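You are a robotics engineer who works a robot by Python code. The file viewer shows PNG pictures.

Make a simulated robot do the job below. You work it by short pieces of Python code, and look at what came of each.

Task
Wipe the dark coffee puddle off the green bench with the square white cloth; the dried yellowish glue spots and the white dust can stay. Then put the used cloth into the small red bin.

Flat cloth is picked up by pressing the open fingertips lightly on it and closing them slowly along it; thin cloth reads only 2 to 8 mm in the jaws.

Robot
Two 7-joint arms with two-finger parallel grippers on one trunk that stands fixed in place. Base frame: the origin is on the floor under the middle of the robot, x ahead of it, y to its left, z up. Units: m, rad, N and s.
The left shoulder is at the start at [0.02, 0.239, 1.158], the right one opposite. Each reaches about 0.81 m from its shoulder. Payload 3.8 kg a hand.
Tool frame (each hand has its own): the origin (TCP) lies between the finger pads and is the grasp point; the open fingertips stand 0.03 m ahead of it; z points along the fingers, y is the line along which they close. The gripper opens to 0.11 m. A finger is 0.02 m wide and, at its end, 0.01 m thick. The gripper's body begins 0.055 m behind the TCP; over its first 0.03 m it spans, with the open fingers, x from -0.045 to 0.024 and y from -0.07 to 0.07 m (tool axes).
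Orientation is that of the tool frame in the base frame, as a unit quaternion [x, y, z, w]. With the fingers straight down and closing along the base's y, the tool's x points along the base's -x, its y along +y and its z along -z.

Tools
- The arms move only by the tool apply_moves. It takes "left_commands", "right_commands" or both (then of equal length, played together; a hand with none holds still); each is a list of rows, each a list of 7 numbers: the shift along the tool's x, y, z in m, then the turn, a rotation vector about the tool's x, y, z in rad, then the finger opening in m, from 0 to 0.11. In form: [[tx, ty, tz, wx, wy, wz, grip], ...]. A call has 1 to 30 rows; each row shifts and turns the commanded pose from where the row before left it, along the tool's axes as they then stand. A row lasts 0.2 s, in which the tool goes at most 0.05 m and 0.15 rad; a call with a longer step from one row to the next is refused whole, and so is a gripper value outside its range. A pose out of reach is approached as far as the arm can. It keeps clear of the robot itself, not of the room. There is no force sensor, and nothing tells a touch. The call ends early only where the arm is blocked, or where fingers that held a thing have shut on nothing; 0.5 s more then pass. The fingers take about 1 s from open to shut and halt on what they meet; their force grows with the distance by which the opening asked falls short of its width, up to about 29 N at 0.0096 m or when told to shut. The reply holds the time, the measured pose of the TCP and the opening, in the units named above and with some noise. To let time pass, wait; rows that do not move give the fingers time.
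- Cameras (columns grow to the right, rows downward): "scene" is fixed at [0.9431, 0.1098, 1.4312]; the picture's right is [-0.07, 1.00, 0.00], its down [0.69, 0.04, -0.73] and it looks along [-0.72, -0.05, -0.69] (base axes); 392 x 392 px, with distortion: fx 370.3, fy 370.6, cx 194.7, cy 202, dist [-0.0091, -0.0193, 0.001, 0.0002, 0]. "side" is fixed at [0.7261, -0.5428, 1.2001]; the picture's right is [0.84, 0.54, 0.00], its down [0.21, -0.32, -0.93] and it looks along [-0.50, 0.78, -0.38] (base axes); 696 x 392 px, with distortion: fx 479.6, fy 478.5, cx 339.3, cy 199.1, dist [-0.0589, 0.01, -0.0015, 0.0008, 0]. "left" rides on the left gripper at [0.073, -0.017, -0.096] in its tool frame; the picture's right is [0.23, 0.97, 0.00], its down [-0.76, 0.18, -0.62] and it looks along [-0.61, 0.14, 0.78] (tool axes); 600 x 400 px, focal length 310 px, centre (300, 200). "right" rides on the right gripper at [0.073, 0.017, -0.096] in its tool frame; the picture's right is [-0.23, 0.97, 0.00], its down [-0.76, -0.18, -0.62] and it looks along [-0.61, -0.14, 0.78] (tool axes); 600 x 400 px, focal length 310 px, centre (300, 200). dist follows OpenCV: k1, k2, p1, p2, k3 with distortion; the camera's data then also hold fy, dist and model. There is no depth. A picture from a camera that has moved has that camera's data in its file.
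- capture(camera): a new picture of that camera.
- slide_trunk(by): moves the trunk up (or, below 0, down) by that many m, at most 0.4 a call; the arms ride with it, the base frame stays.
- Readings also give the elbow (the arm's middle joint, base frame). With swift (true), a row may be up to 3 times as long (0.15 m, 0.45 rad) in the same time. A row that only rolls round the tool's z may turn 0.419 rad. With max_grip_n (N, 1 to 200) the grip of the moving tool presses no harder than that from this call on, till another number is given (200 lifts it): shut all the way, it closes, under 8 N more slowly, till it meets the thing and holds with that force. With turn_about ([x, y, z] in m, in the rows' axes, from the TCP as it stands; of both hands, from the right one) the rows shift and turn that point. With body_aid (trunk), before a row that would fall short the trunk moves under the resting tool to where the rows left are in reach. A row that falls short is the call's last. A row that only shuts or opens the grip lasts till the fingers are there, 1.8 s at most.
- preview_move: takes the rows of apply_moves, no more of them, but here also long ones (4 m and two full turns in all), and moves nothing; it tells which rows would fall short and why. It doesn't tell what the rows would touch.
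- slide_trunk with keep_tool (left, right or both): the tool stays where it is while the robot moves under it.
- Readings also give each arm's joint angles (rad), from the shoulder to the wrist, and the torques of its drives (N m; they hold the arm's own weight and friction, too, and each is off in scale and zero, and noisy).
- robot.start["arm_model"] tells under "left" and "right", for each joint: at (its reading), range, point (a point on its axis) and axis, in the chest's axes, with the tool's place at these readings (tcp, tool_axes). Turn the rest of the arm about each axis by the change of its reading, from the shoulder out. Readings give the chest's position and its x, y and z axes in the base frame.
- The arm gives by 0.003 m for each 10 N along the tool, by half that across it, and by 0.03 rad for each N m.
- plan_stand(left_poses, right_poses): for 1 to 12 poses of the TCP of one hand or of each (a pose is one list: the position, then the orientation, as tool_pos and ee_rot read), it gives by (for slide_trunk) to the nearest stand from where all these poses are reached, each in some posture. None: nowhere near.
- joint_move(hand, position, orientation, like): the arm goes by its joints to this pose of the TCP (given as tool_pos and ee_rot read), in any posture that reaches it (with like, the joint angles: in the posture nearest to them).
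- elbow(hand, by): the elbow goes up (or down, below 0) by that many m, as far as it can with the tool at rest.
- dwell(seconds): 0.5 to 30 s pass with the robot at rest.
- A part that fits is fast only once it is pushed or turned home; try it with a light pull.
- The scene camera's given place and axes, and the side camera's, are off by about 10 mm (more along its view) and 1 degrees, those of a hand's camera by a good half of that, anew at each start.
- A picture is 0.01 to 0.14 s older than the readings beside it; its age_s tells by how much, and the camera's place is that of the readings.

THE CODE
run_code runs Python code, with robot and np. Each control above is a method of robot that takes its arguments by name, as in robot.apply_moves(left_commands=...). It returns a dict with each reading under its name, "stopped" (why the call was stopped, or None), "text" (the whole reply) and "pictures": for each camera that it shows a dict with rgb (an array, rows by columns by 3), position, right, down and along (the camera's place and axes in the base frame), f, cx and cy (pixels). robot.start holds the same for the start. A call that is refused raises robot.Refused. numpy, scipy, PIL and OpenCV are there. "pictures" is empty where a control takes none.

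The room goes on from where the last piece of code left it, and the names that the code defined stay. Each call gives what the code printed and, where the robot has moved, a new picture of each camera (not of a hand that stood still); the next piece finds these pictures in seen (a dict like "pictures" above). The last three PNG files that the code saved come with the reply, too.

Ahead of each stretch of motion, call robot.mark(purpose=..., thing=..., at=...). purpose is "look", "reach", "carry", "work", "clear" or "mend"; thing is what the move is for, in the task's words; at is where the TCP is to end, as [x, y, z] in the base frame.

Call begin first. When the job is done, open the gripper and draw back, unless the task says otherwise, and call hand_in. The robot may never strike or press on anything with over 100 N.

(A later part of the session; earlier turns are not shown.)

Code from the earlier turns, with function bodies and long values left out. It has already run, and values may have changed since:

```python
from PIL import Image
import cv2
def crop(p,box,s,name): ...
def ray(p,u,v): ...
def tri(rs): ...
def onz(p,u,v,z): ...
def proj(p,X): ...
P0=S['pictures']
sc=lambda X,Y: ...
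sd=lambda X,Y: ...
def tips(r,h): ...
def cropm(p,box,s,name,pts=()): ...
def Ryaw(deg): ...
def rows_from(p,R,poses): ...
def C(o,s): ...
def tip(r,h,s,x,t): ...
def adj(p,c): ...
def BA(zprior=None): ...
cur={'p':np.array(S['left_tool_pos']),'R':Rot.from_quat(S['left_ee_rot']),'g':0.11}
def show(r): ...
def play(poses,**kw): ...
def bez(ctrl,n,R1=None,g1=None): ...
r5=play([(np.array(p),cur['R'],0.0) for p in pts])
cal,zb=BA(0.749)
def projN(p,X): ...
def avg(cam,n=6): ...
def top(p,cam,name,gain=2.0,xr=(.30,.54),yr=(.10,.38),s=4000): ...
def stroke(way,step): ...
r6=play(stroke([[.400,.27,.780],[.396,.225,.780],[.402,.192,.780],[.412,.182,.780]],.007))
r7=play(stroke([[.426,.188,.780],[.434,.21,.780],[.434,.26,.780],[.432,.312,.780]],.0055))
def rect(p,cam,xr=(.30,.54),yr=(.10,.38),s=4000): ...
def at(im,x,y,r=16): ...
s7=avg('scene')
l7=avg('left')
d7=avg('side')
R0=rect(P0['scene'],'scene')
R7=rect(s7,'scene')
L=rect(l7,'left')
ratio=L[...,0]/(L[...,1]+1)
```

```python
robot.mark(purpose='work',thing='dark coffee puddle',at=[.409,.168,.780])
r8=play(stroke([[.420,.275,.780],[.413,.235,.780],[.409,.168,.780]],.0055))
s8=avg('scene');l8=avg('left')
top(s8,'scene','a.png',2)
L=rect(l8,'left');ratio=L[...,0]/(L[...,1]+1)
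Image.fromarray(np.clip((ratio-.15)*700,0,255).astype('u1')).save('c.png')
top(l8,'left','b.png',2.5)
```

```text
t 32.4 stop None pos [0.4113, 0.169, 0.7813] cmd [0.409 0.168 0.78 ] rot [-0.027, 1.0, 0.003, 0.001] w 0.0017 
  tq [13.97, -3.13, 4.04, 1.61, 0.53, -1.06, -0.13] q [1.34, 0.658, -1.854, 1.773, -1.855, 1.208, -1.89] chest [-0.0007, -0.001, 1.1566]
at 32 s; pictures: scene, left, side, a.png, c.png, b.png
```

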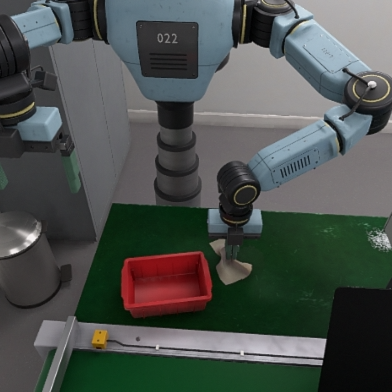

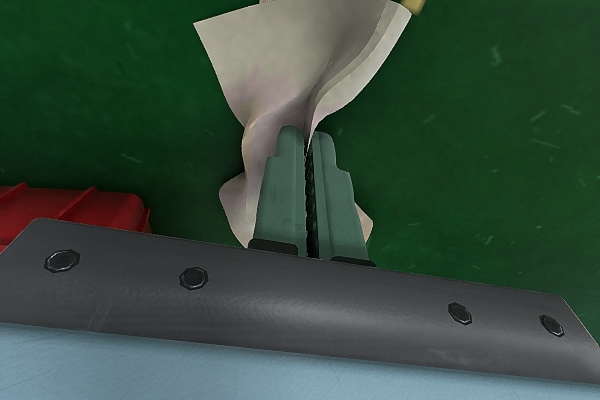

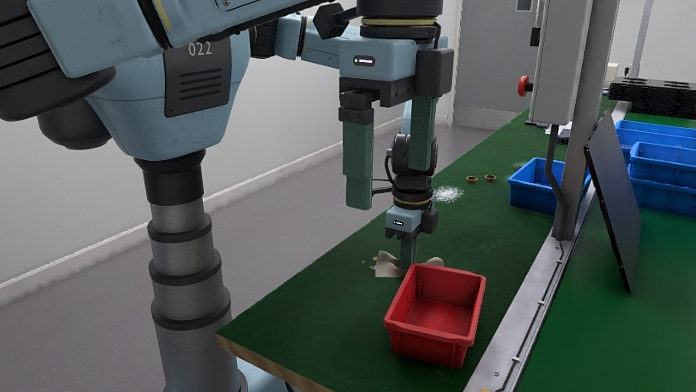

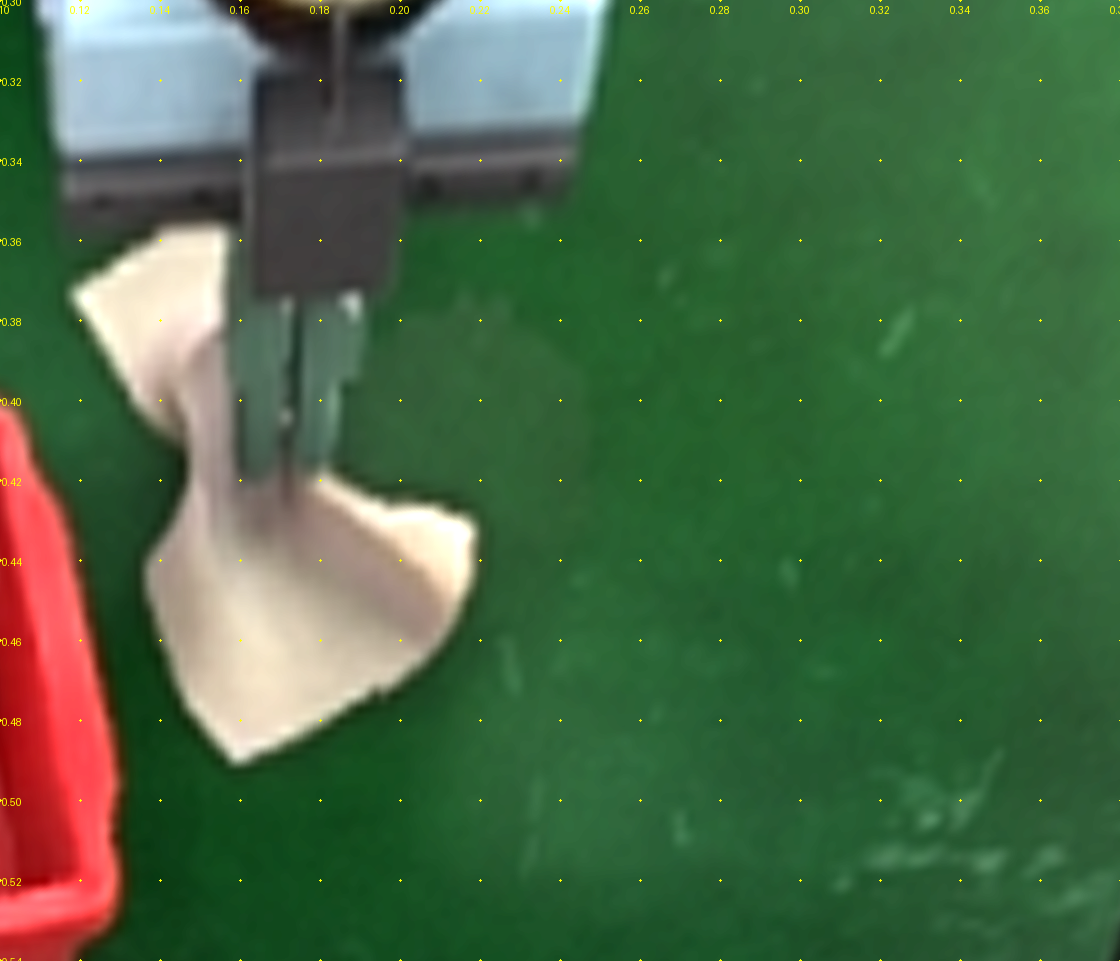

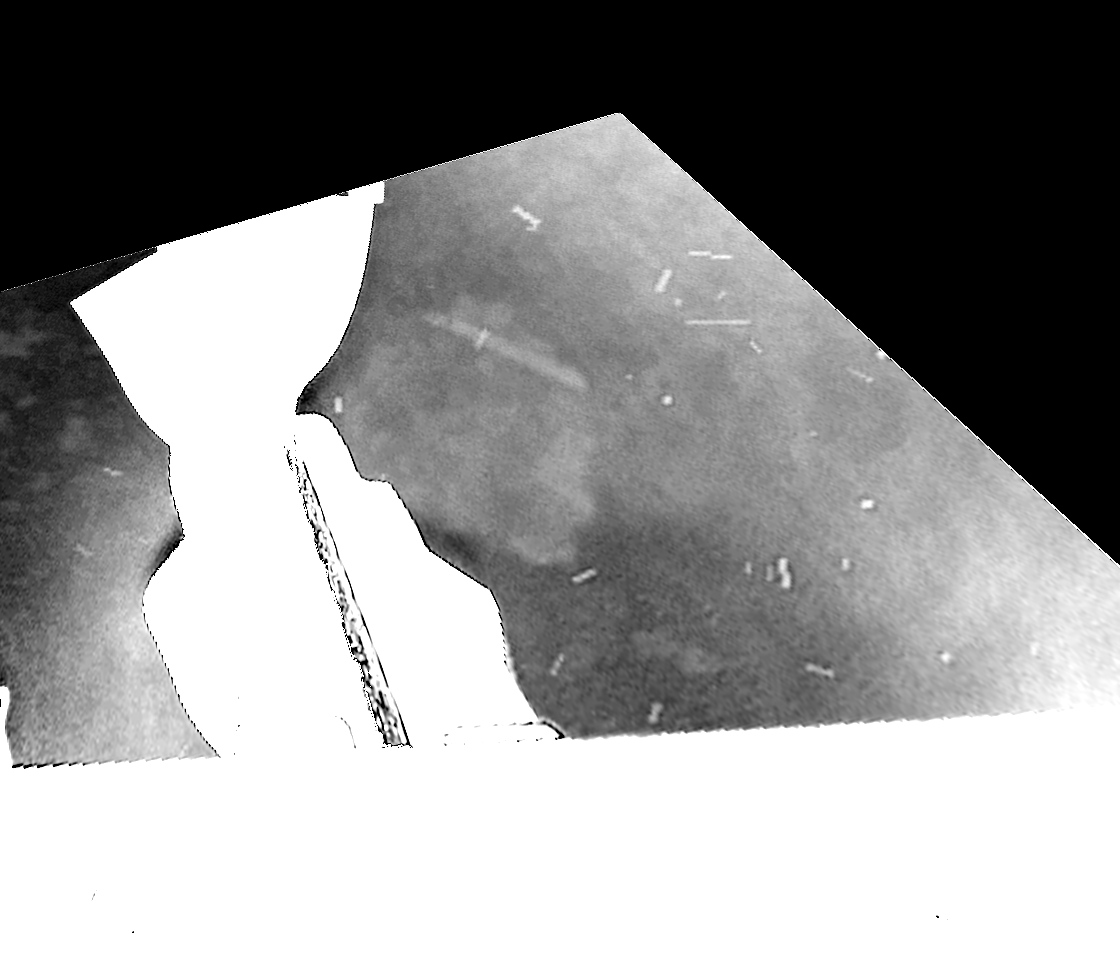

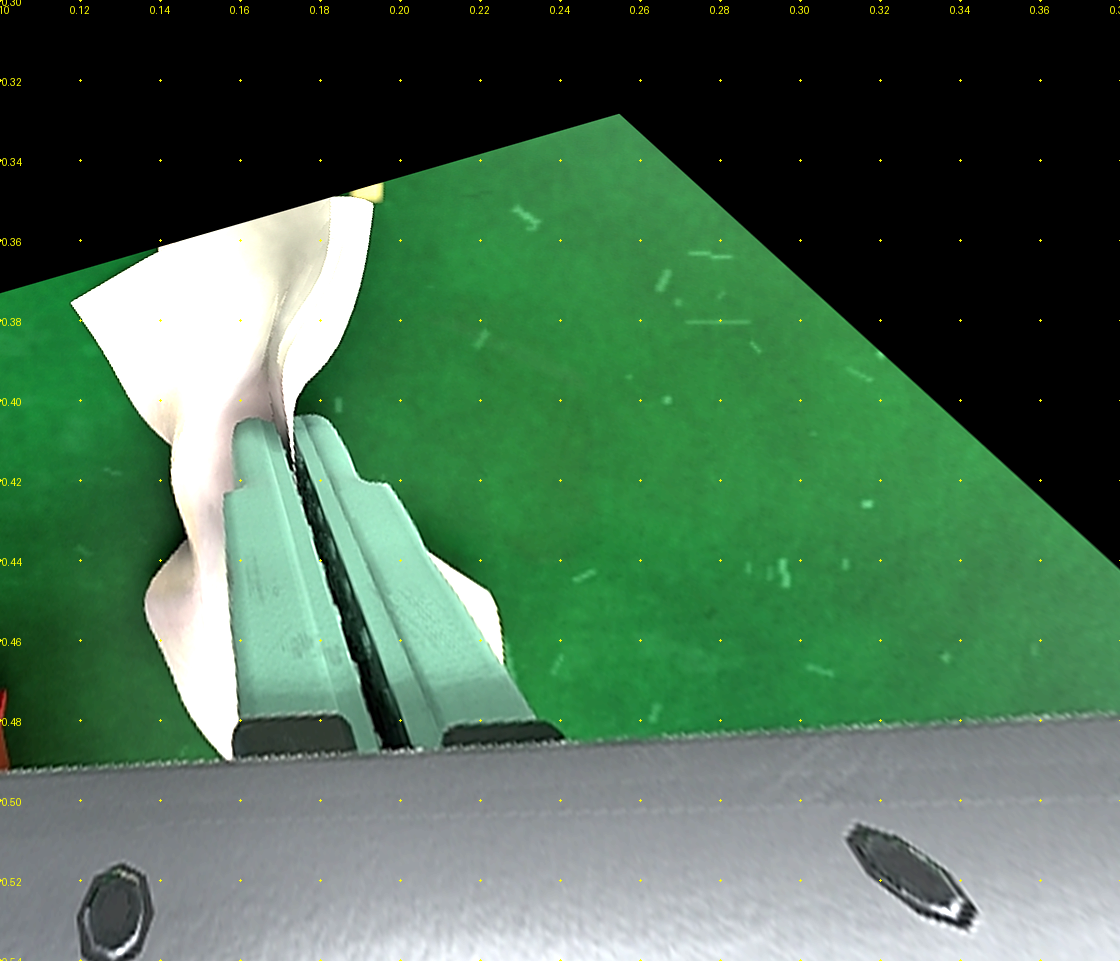

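```python
R8=rect(s8,'scene')
for im in (R0,R7,R8): print([at(im,*q,10) for q in[(.382,.215),(.395,.22),(.41,.225),(.365,.22)]])
poses=bez([[.409,.172,.93],[.44,.17,.965],[.518,.058,.93]],18,Ryaw(96))
pv=robot.preview_move(left_commands=rows_from(cur['p'],cur['R'],poses));print(pv['text'])
if 'every row' in pv['text']:
    robot.mark(purpose='carry',thing='used cloth',at=[.518,.058,.93])
    r9=play(poses)
    s9=avg('scene');top(s9,'scene','a.png',2)
    crop(avg('side'),(330,130,530,380),4,'b.png')
```

```text
[array([21.6, 45.6, 24.3], dtype=float32), array([50.6, 50.6, 48.1], dtype=float32), array([34.3, 33.9, 31.7], dtype=float32), array([18.3, 49.5, 24.2], dtype=float32)]
[array([32. , 50.8, 33.2], dtype=float32), array([33.2, 52. , 34. ], dtype=float32), array([31.9, 50.9, 32.6], dtype=float32), array([16.1, 45.1, 21. ], dtype=float32)]
[array([25.7, 47.4, 27.8], dtype=float32), array([25.7, 49.4, 27.8], dtype=float32), array([24.9, 49.2, 27.2], dtype=float32), array([16.3, 46.4, 21.4], dtype=float32)]
every row is in reach
t 36.4 stop None pos [0.5177, 0.0557, 0.9298] cmd [0.518 0.058 0.93 ] rot [0.743, -0.67, 0.0, 0.0] w 0.0017 
  tq [22.78, -0.98, 5.09, -0.35, -0.02, 0.11, -0.12] q [1.538, 0.265, -1.639, 1.286, -1.578, 1.487, -0.445] chest [-0.0004, -0.0013, 1.1569]
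at 37 s; pictures: scene, left, side, a.png, b.png
```

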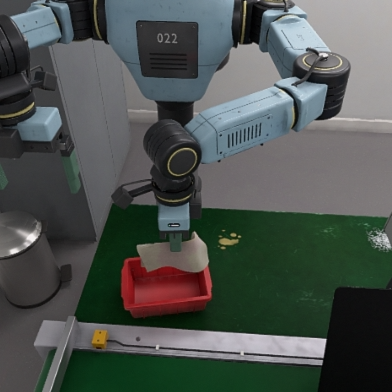

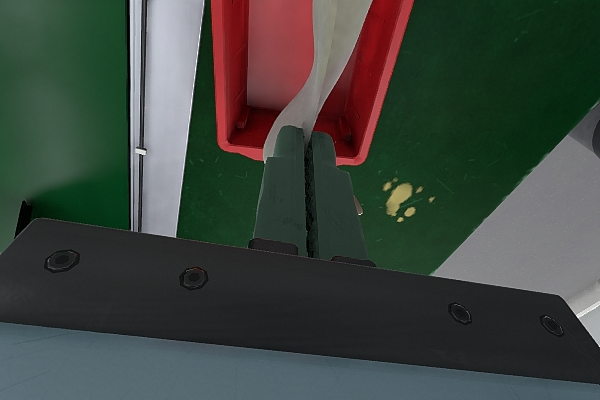

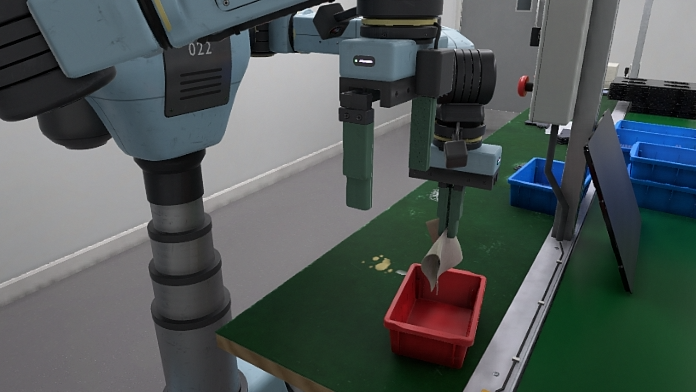

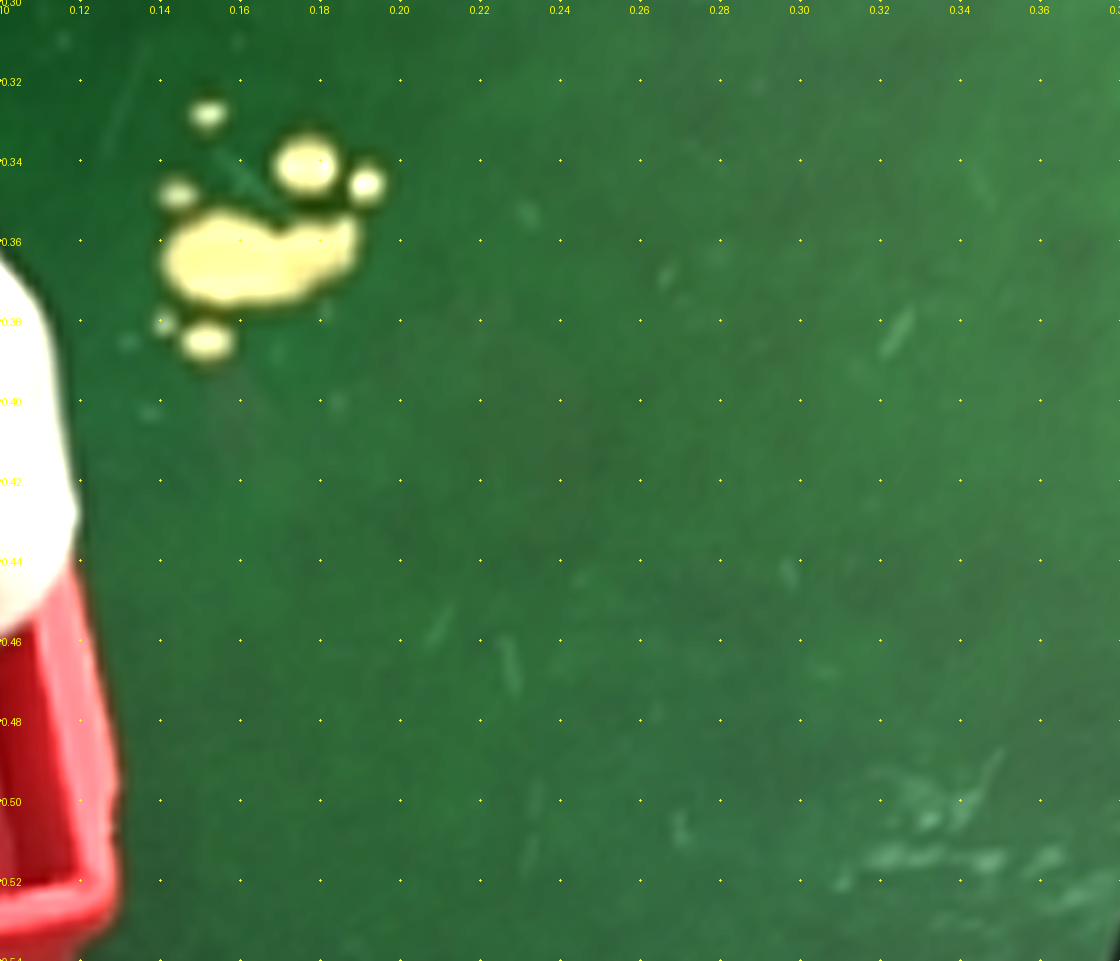

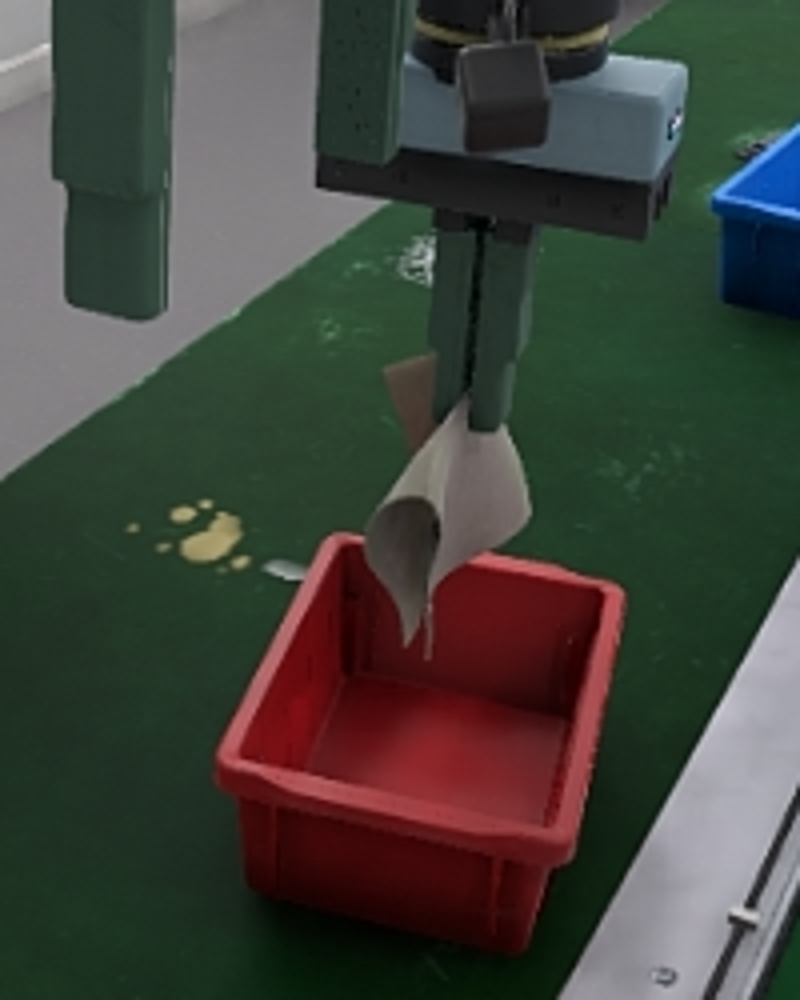

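```python
l9=avg('left');d9=avg('side')
crop(s9,(110,215,230,325),9,'a.png')
crop(l9,(190,0,430,240),4,'b.png')
crop(d9,(380,200,500,340),7,'c.png')
```

```text
at 37 s; pictures: a.png, b.png, c.png
```

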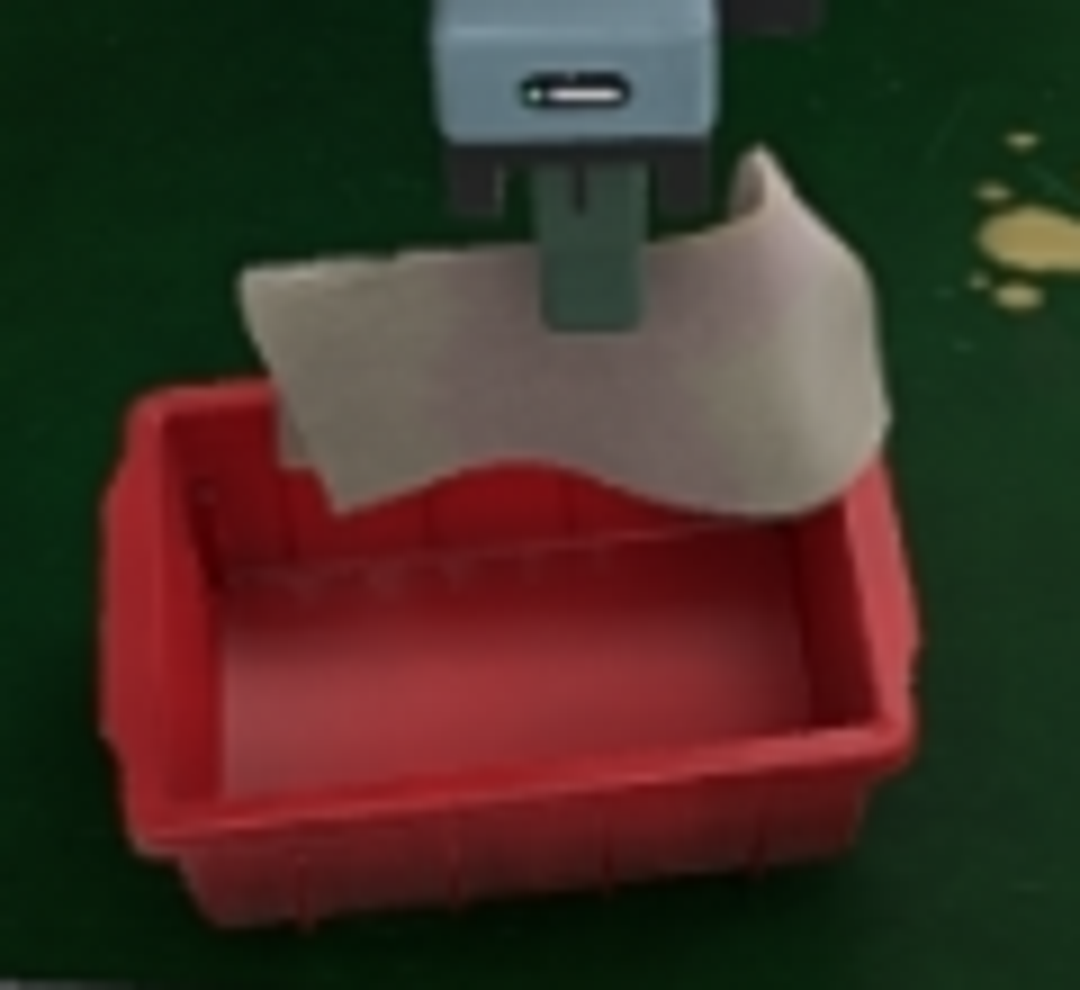

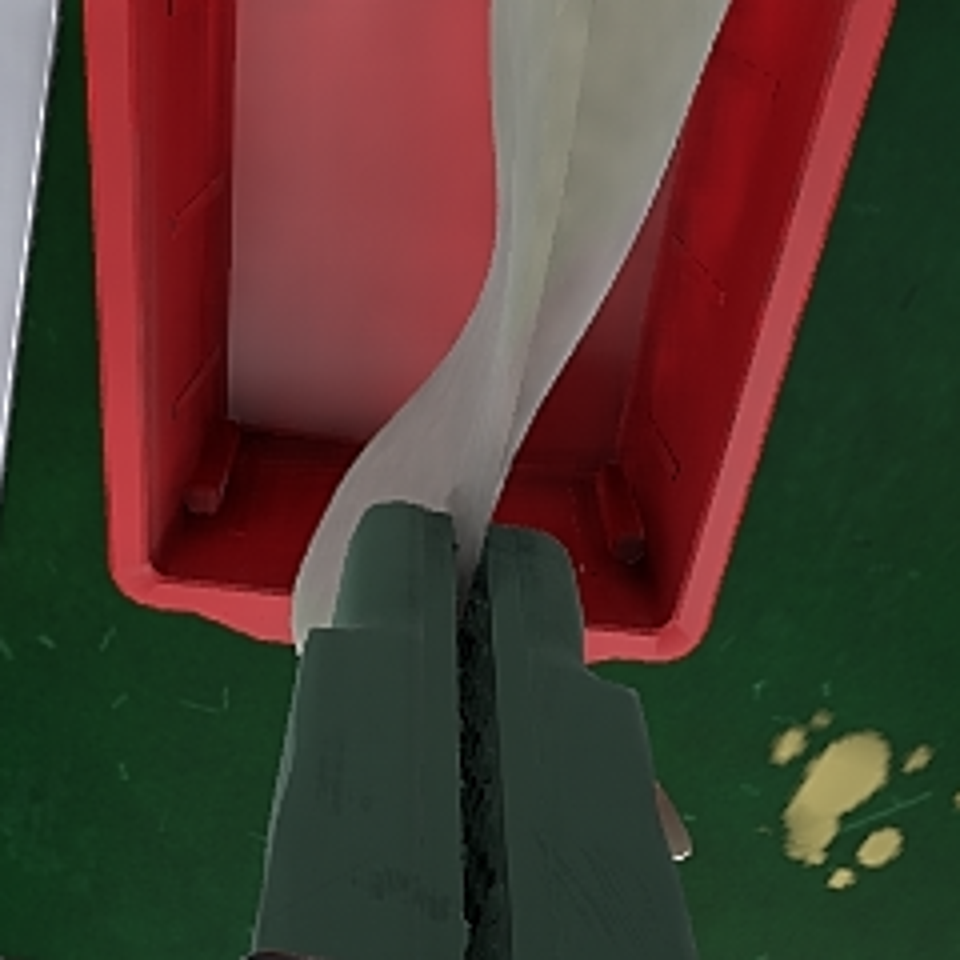

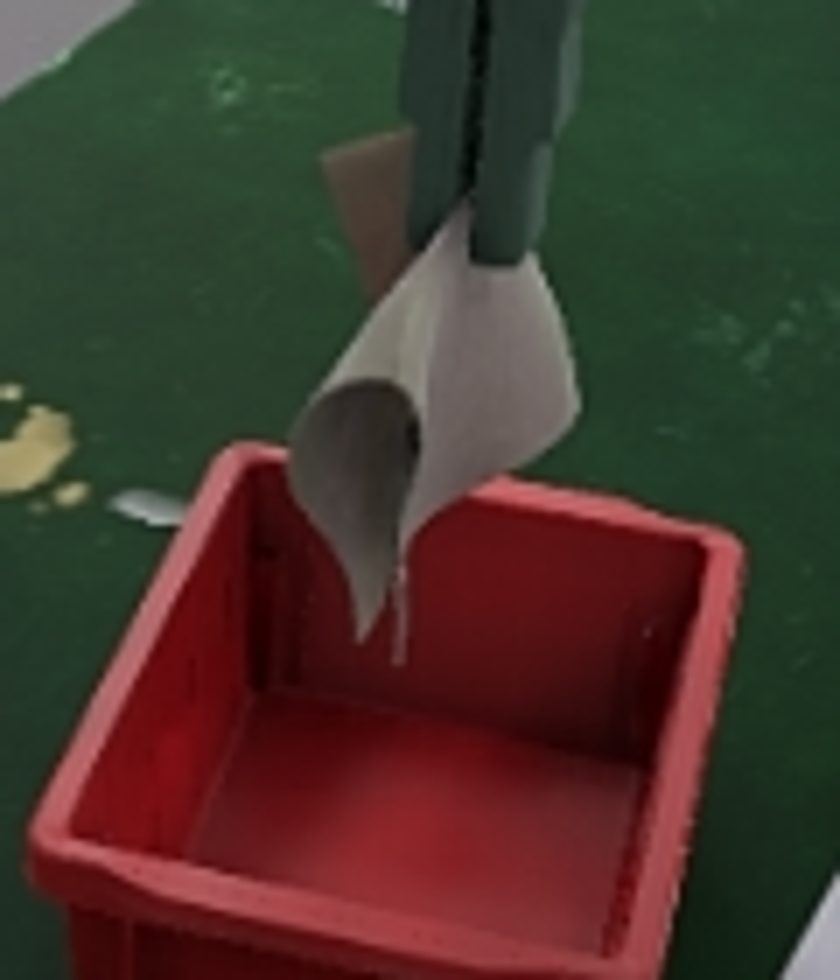

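```python
a=C((110,215),9);c=C((380,200),7);b=C((190,0),4)
As,Ad,Al=adj(s9,cal['scene']),adj(d9,cal['side']),adj(l9,cal['left'])
inner=np.array([onz(As,*a(*uv),.808) for uv in[(163,418),(160,805),(878,725)]]+[onz(Al,*b(665,625),.808)]);print(inner.round(3),inner.mean(0),onz(Al,*b(155,572),.808))
for n,u,v in[('-y top',(243,270),(375,380)),('-y low',(340,512),(398,665)),('+y top',(758,147),(322,157))]:
    print(n,tri([ray(As,*a(*u)),ray(Ad,*c(*v))]))
for z in(.84,.86):print(onz(As,*a(888,420),z),onz(As,*a(780,517),z))
```

```text
[[ 0.488 -0.051  0.808]
 [ 0.59  -0.031  0.808]
 [ 0.559  0.12   0.808]
 [ 0.455  0.099  0.808]] [0.52285745 0.03413616 0.808     ] [0.55492419 0.12001694 0.808     ]
-y top (array([ 0.52604185, -0.01554916,  0.90532644]), [0.00225666349306013, 0.002256663493060322])
-y low (array([ 5.31431072e-01, -4.40927014e-05,  8.34601420e-01]), [0.0005625848126686305, 0.0005625848126686044])
+y top (array([0.47210838, 0.08753657, 0.8950221 ]), [0.0006075913980691954, 0.0006075913980691554])
[0.50087166 0.11893765 0.84      ] [0.52903116 0.09661465 0.84      ]
[0.51661179 0.11898739 0.86      ] [0.543821   0.09741771 0.86      ]
at 37 s; pictures: none, as the robot has not moved
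```

```python
robot.mark(purpose='carry',thing='used cloth',at=[.526,.037,.806])
r10=play(bez([[.526,.036,.92],[.526,.037,.89],[.526,.037,.806]],10,Ryaw(97)))
crop(avg('scene',3),(110,215,230,325),8,'a.png');crop(avg('side',3),(370,240,500,380),6,'b.png')
```

```text
t 38.9 stop None pos [0.5267, 0.0346, 0.8069] cmd [0.526 0.037 0.806] rot [0.747, -0.664, 0.002, -0.002] w 0.0017 
  tq [22.34, -0.91, 4.17, 0.05, -0.1, -0.12, -0.19] q [1.339, 0.124, -1.721, 1.038, -1.688, 1.3, -0.506] chest [-0.0005, -0.0013, 1.1569]
at 39 s; pictures: scene, left, side, a.png, b.png
```

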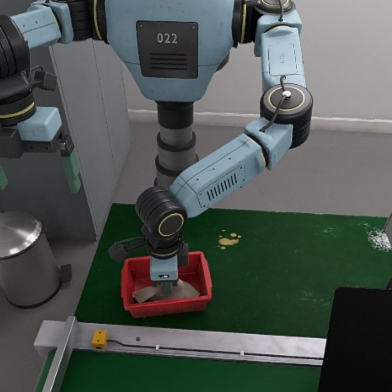

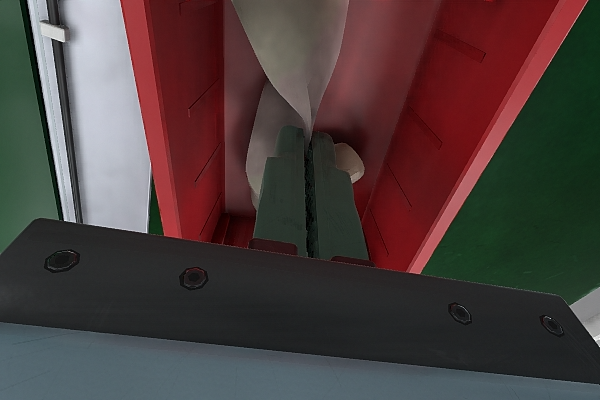

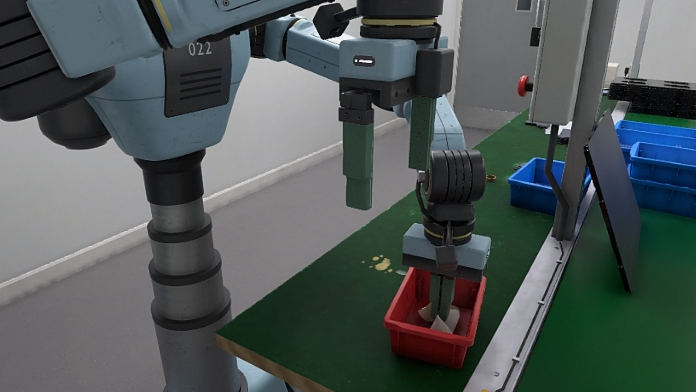

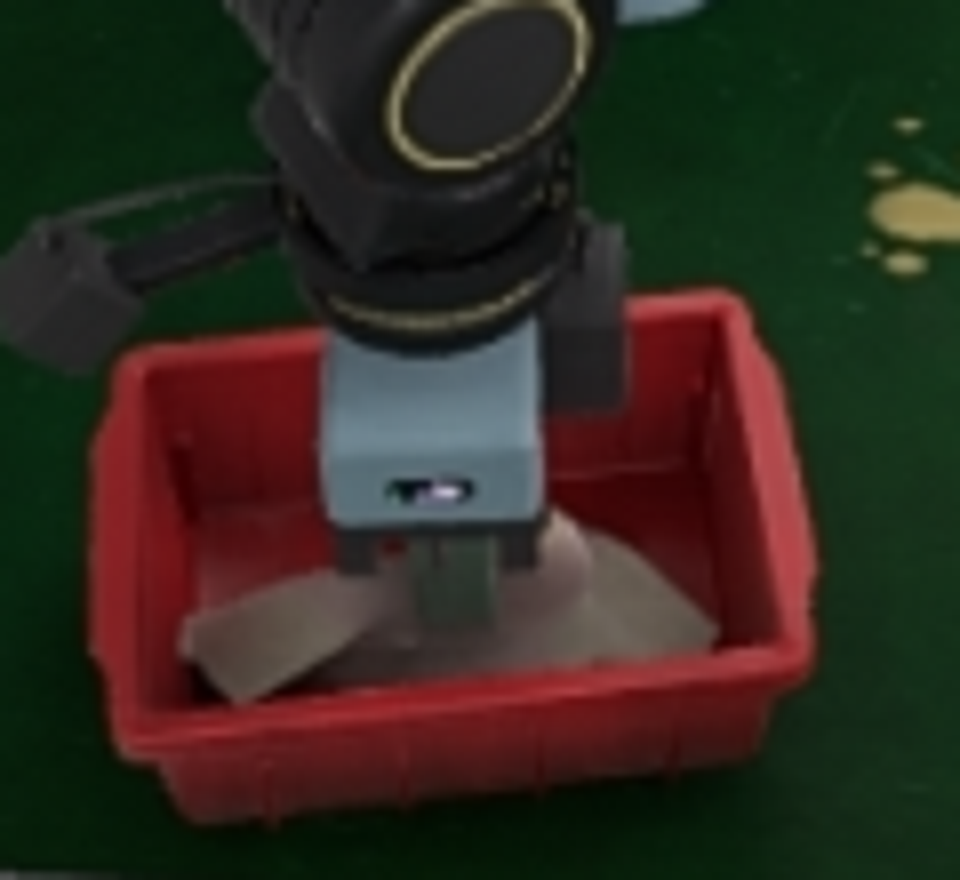

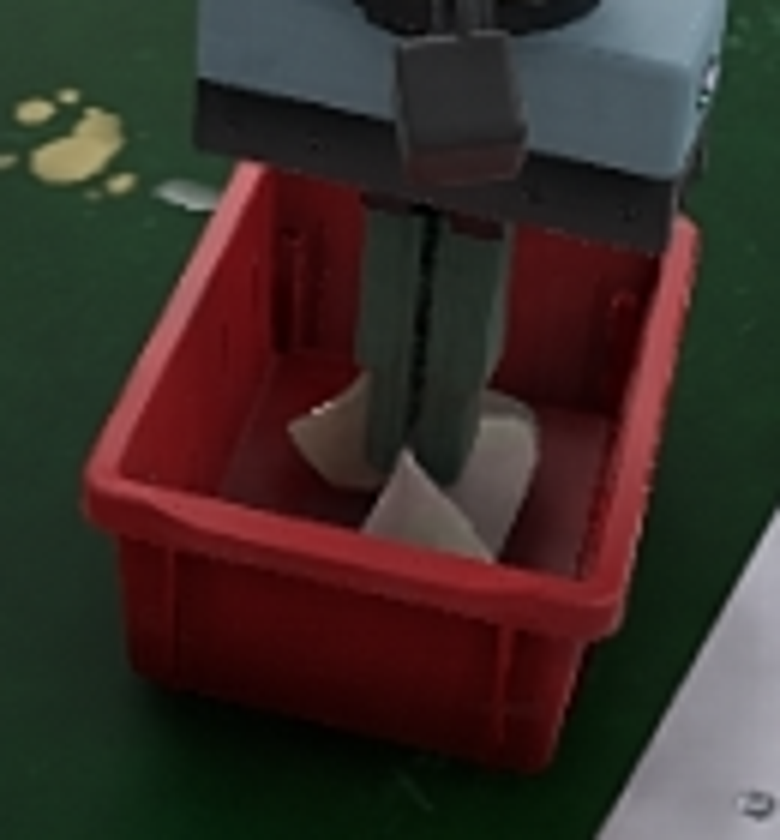

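```python
robot.mark(purpose='clear',thing='used cloth',at=[.526,.037,.806])
r11=play([(cur['p'],cur['R'],.045)])
```

```text
t 39.7 stop None pos [0.5255, 0.0367, 0.8061] cmd [0.526 0.037 0.806] rot [0.747, -0.664, 0.0, 0.0] w 0.0447 
  tq [23.52, -1.33, 4.54, 0.09, -0.07, 0.02, -0.11] q [1.339, 0.122, -1.719, 1.031, -1.682, 1.304, -0.513] chest [-0.0005, -0.0012, 1.1569]
at 40 s; pictures: scene, left, side
```

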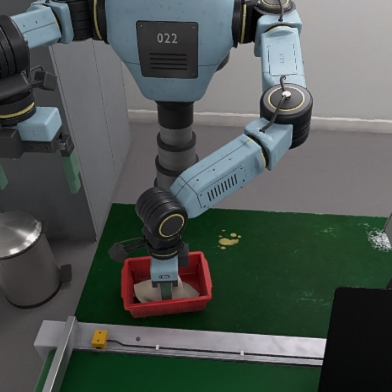

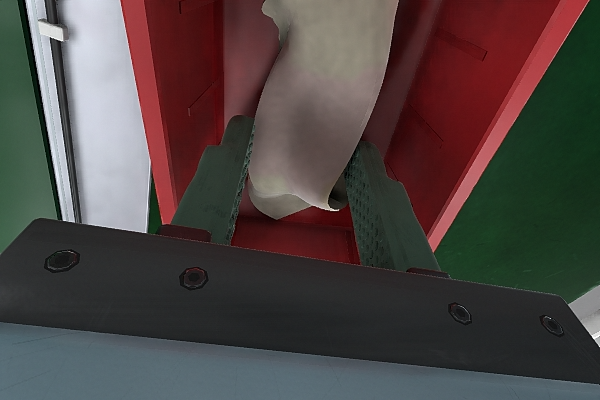

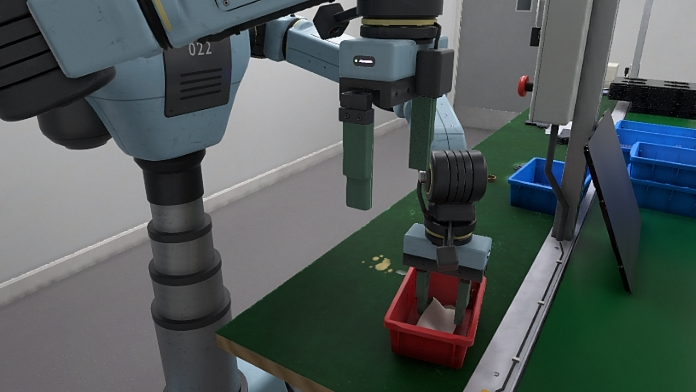

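```python
robot.mark(purpose='clear',thing='used cloth',at=[.49,.085,.965])
poses=bez([[.524,.037,.90],[.524,.037,.935],[.49,.085,.965]],12)
poses=[(p,R,float(np.interp(p[2],[.806,.807,.85,.94],[.054,.056,.056,.11]))) for p,R,g in poses]
r12=play(poses)
s12=avg('scene');l12=avg('left');d12=avg('side')
crop(s12,(110,215,310,325),6,'a.png');crop(d12,(340,220,520,380),6,'b.png');top(l12,'left','c.png',2)
```

```text
t 42.4 stop None pos [0.4907, 0.0844, 0.9651] cmd [0.49  0.085 0.965] rot [0.749, -0.662, 0.001, 0.001] w 0.1082 
  tq [22.19, -0.33, 5.65, -0.26, 0.05, 0.11, -0.11] q [1.59, 0.394, -1.606, 1.494, -1.55, 1.543, -0.349] chest [-0.0005, -0.0011, 1.1569]
at 42 s; pictures: scene, left, side, a.png, b.png, c.png
```

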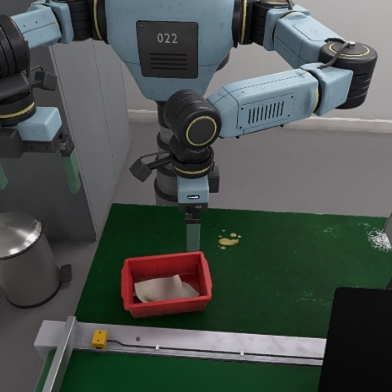

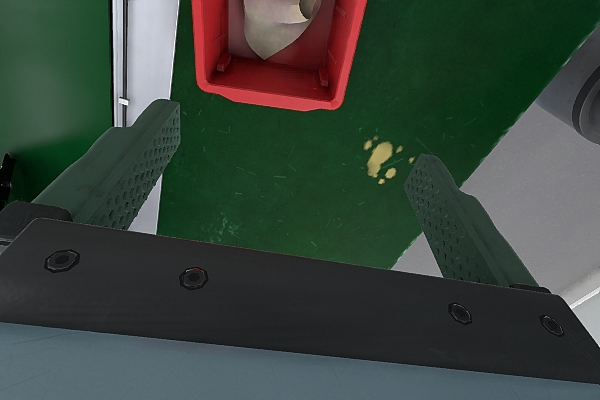

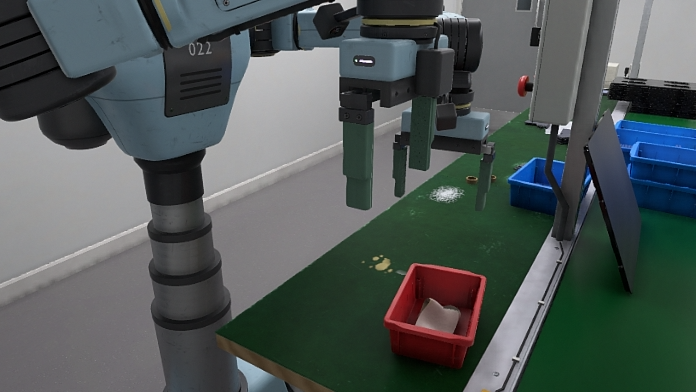

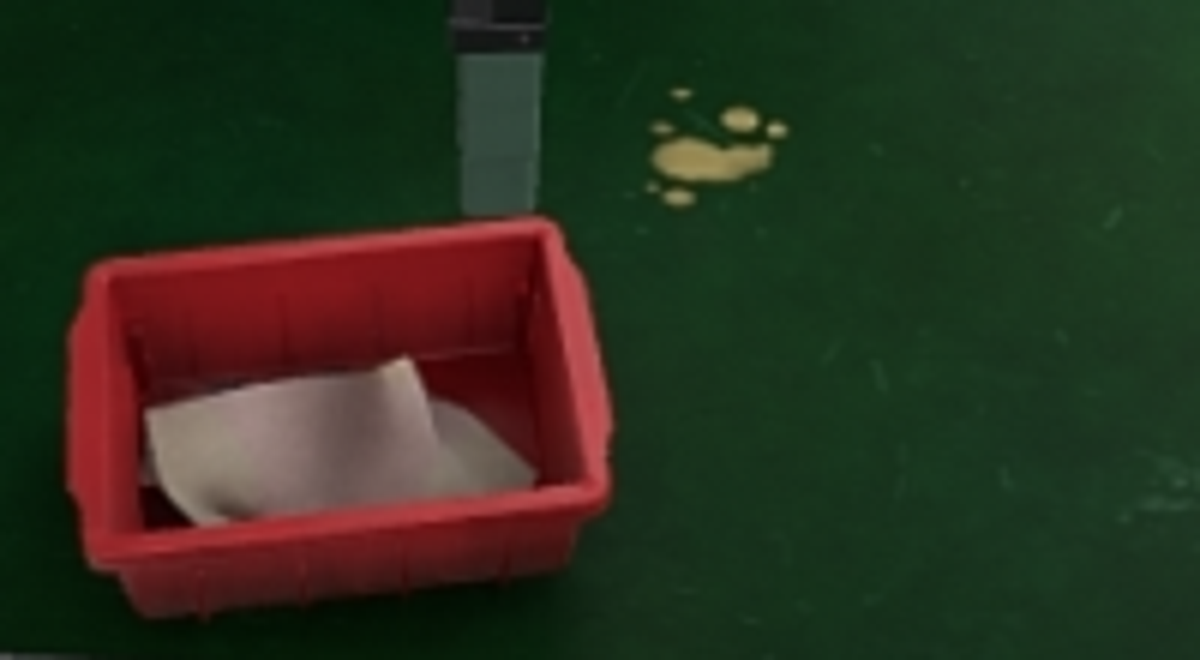

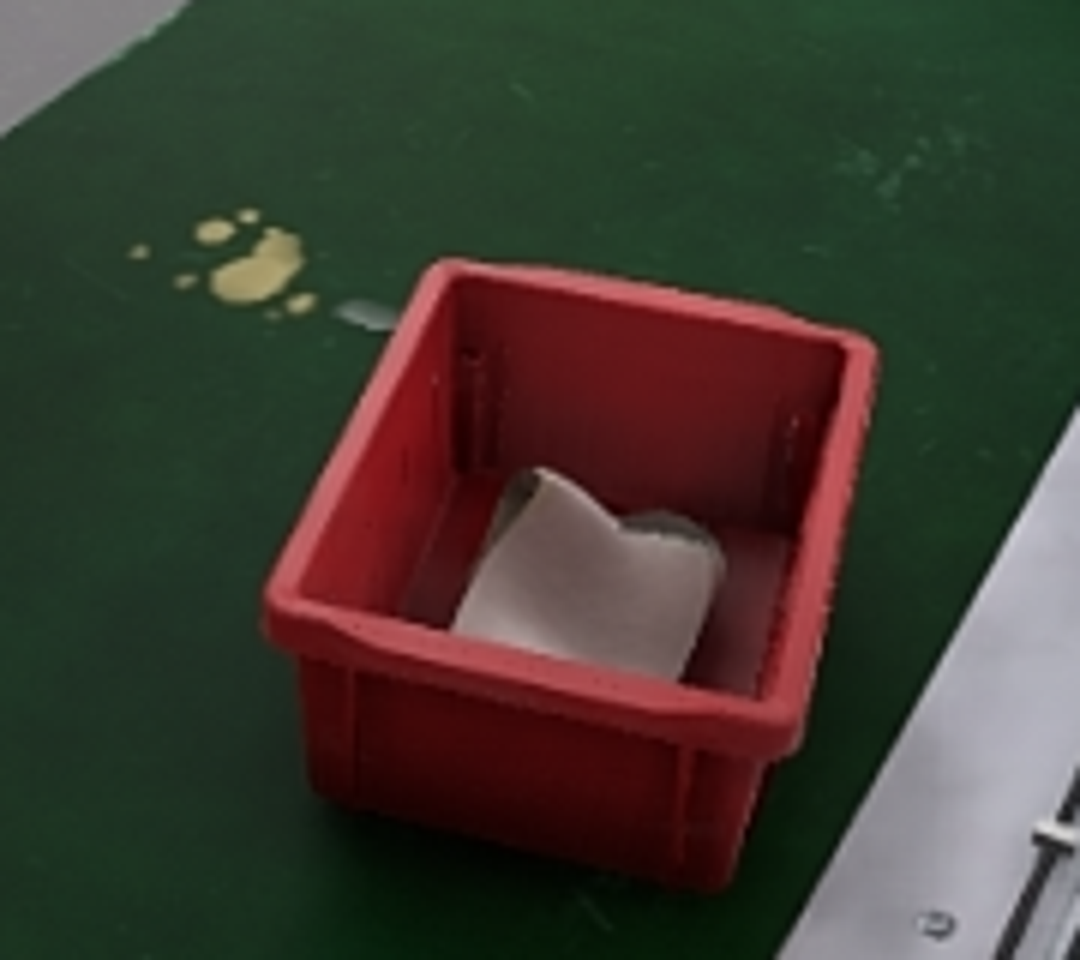

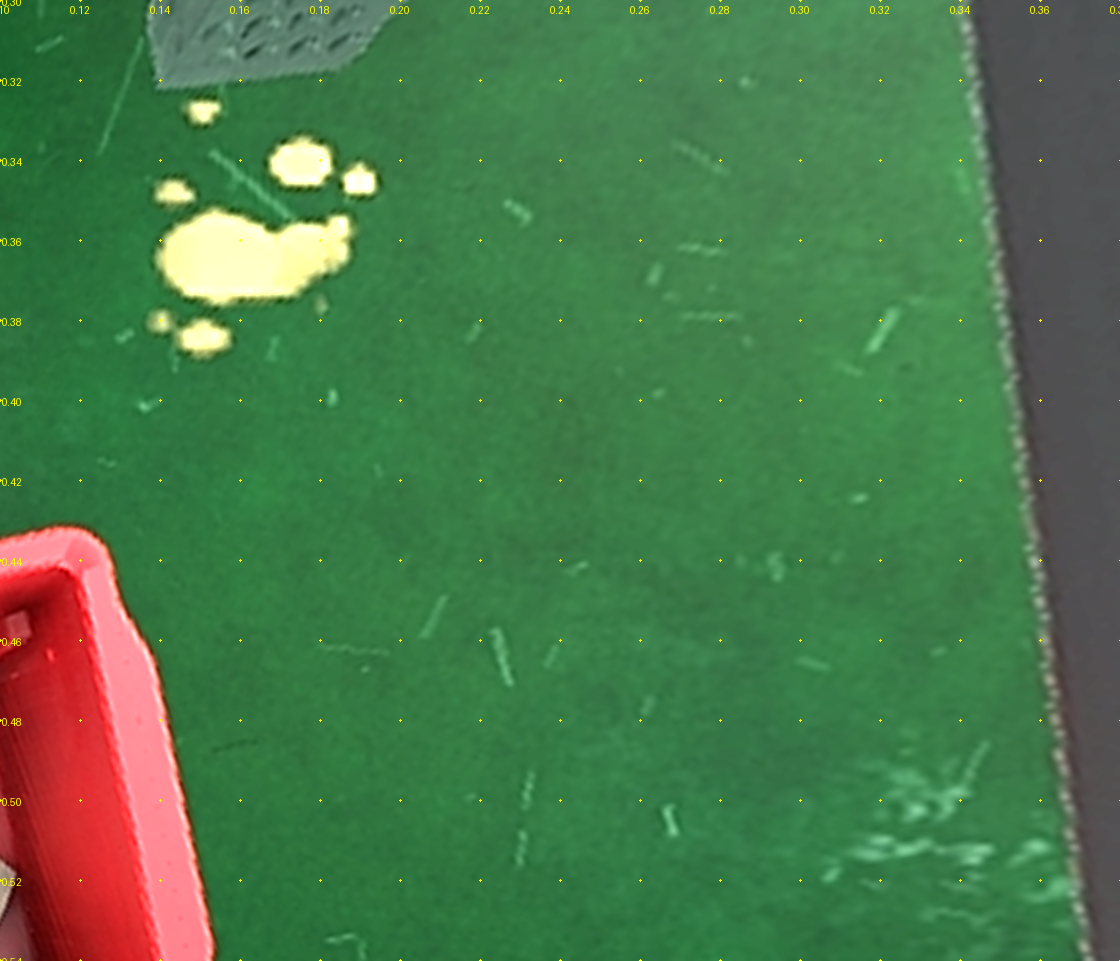

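Request:
hand_in()

```text
Handed in.
```

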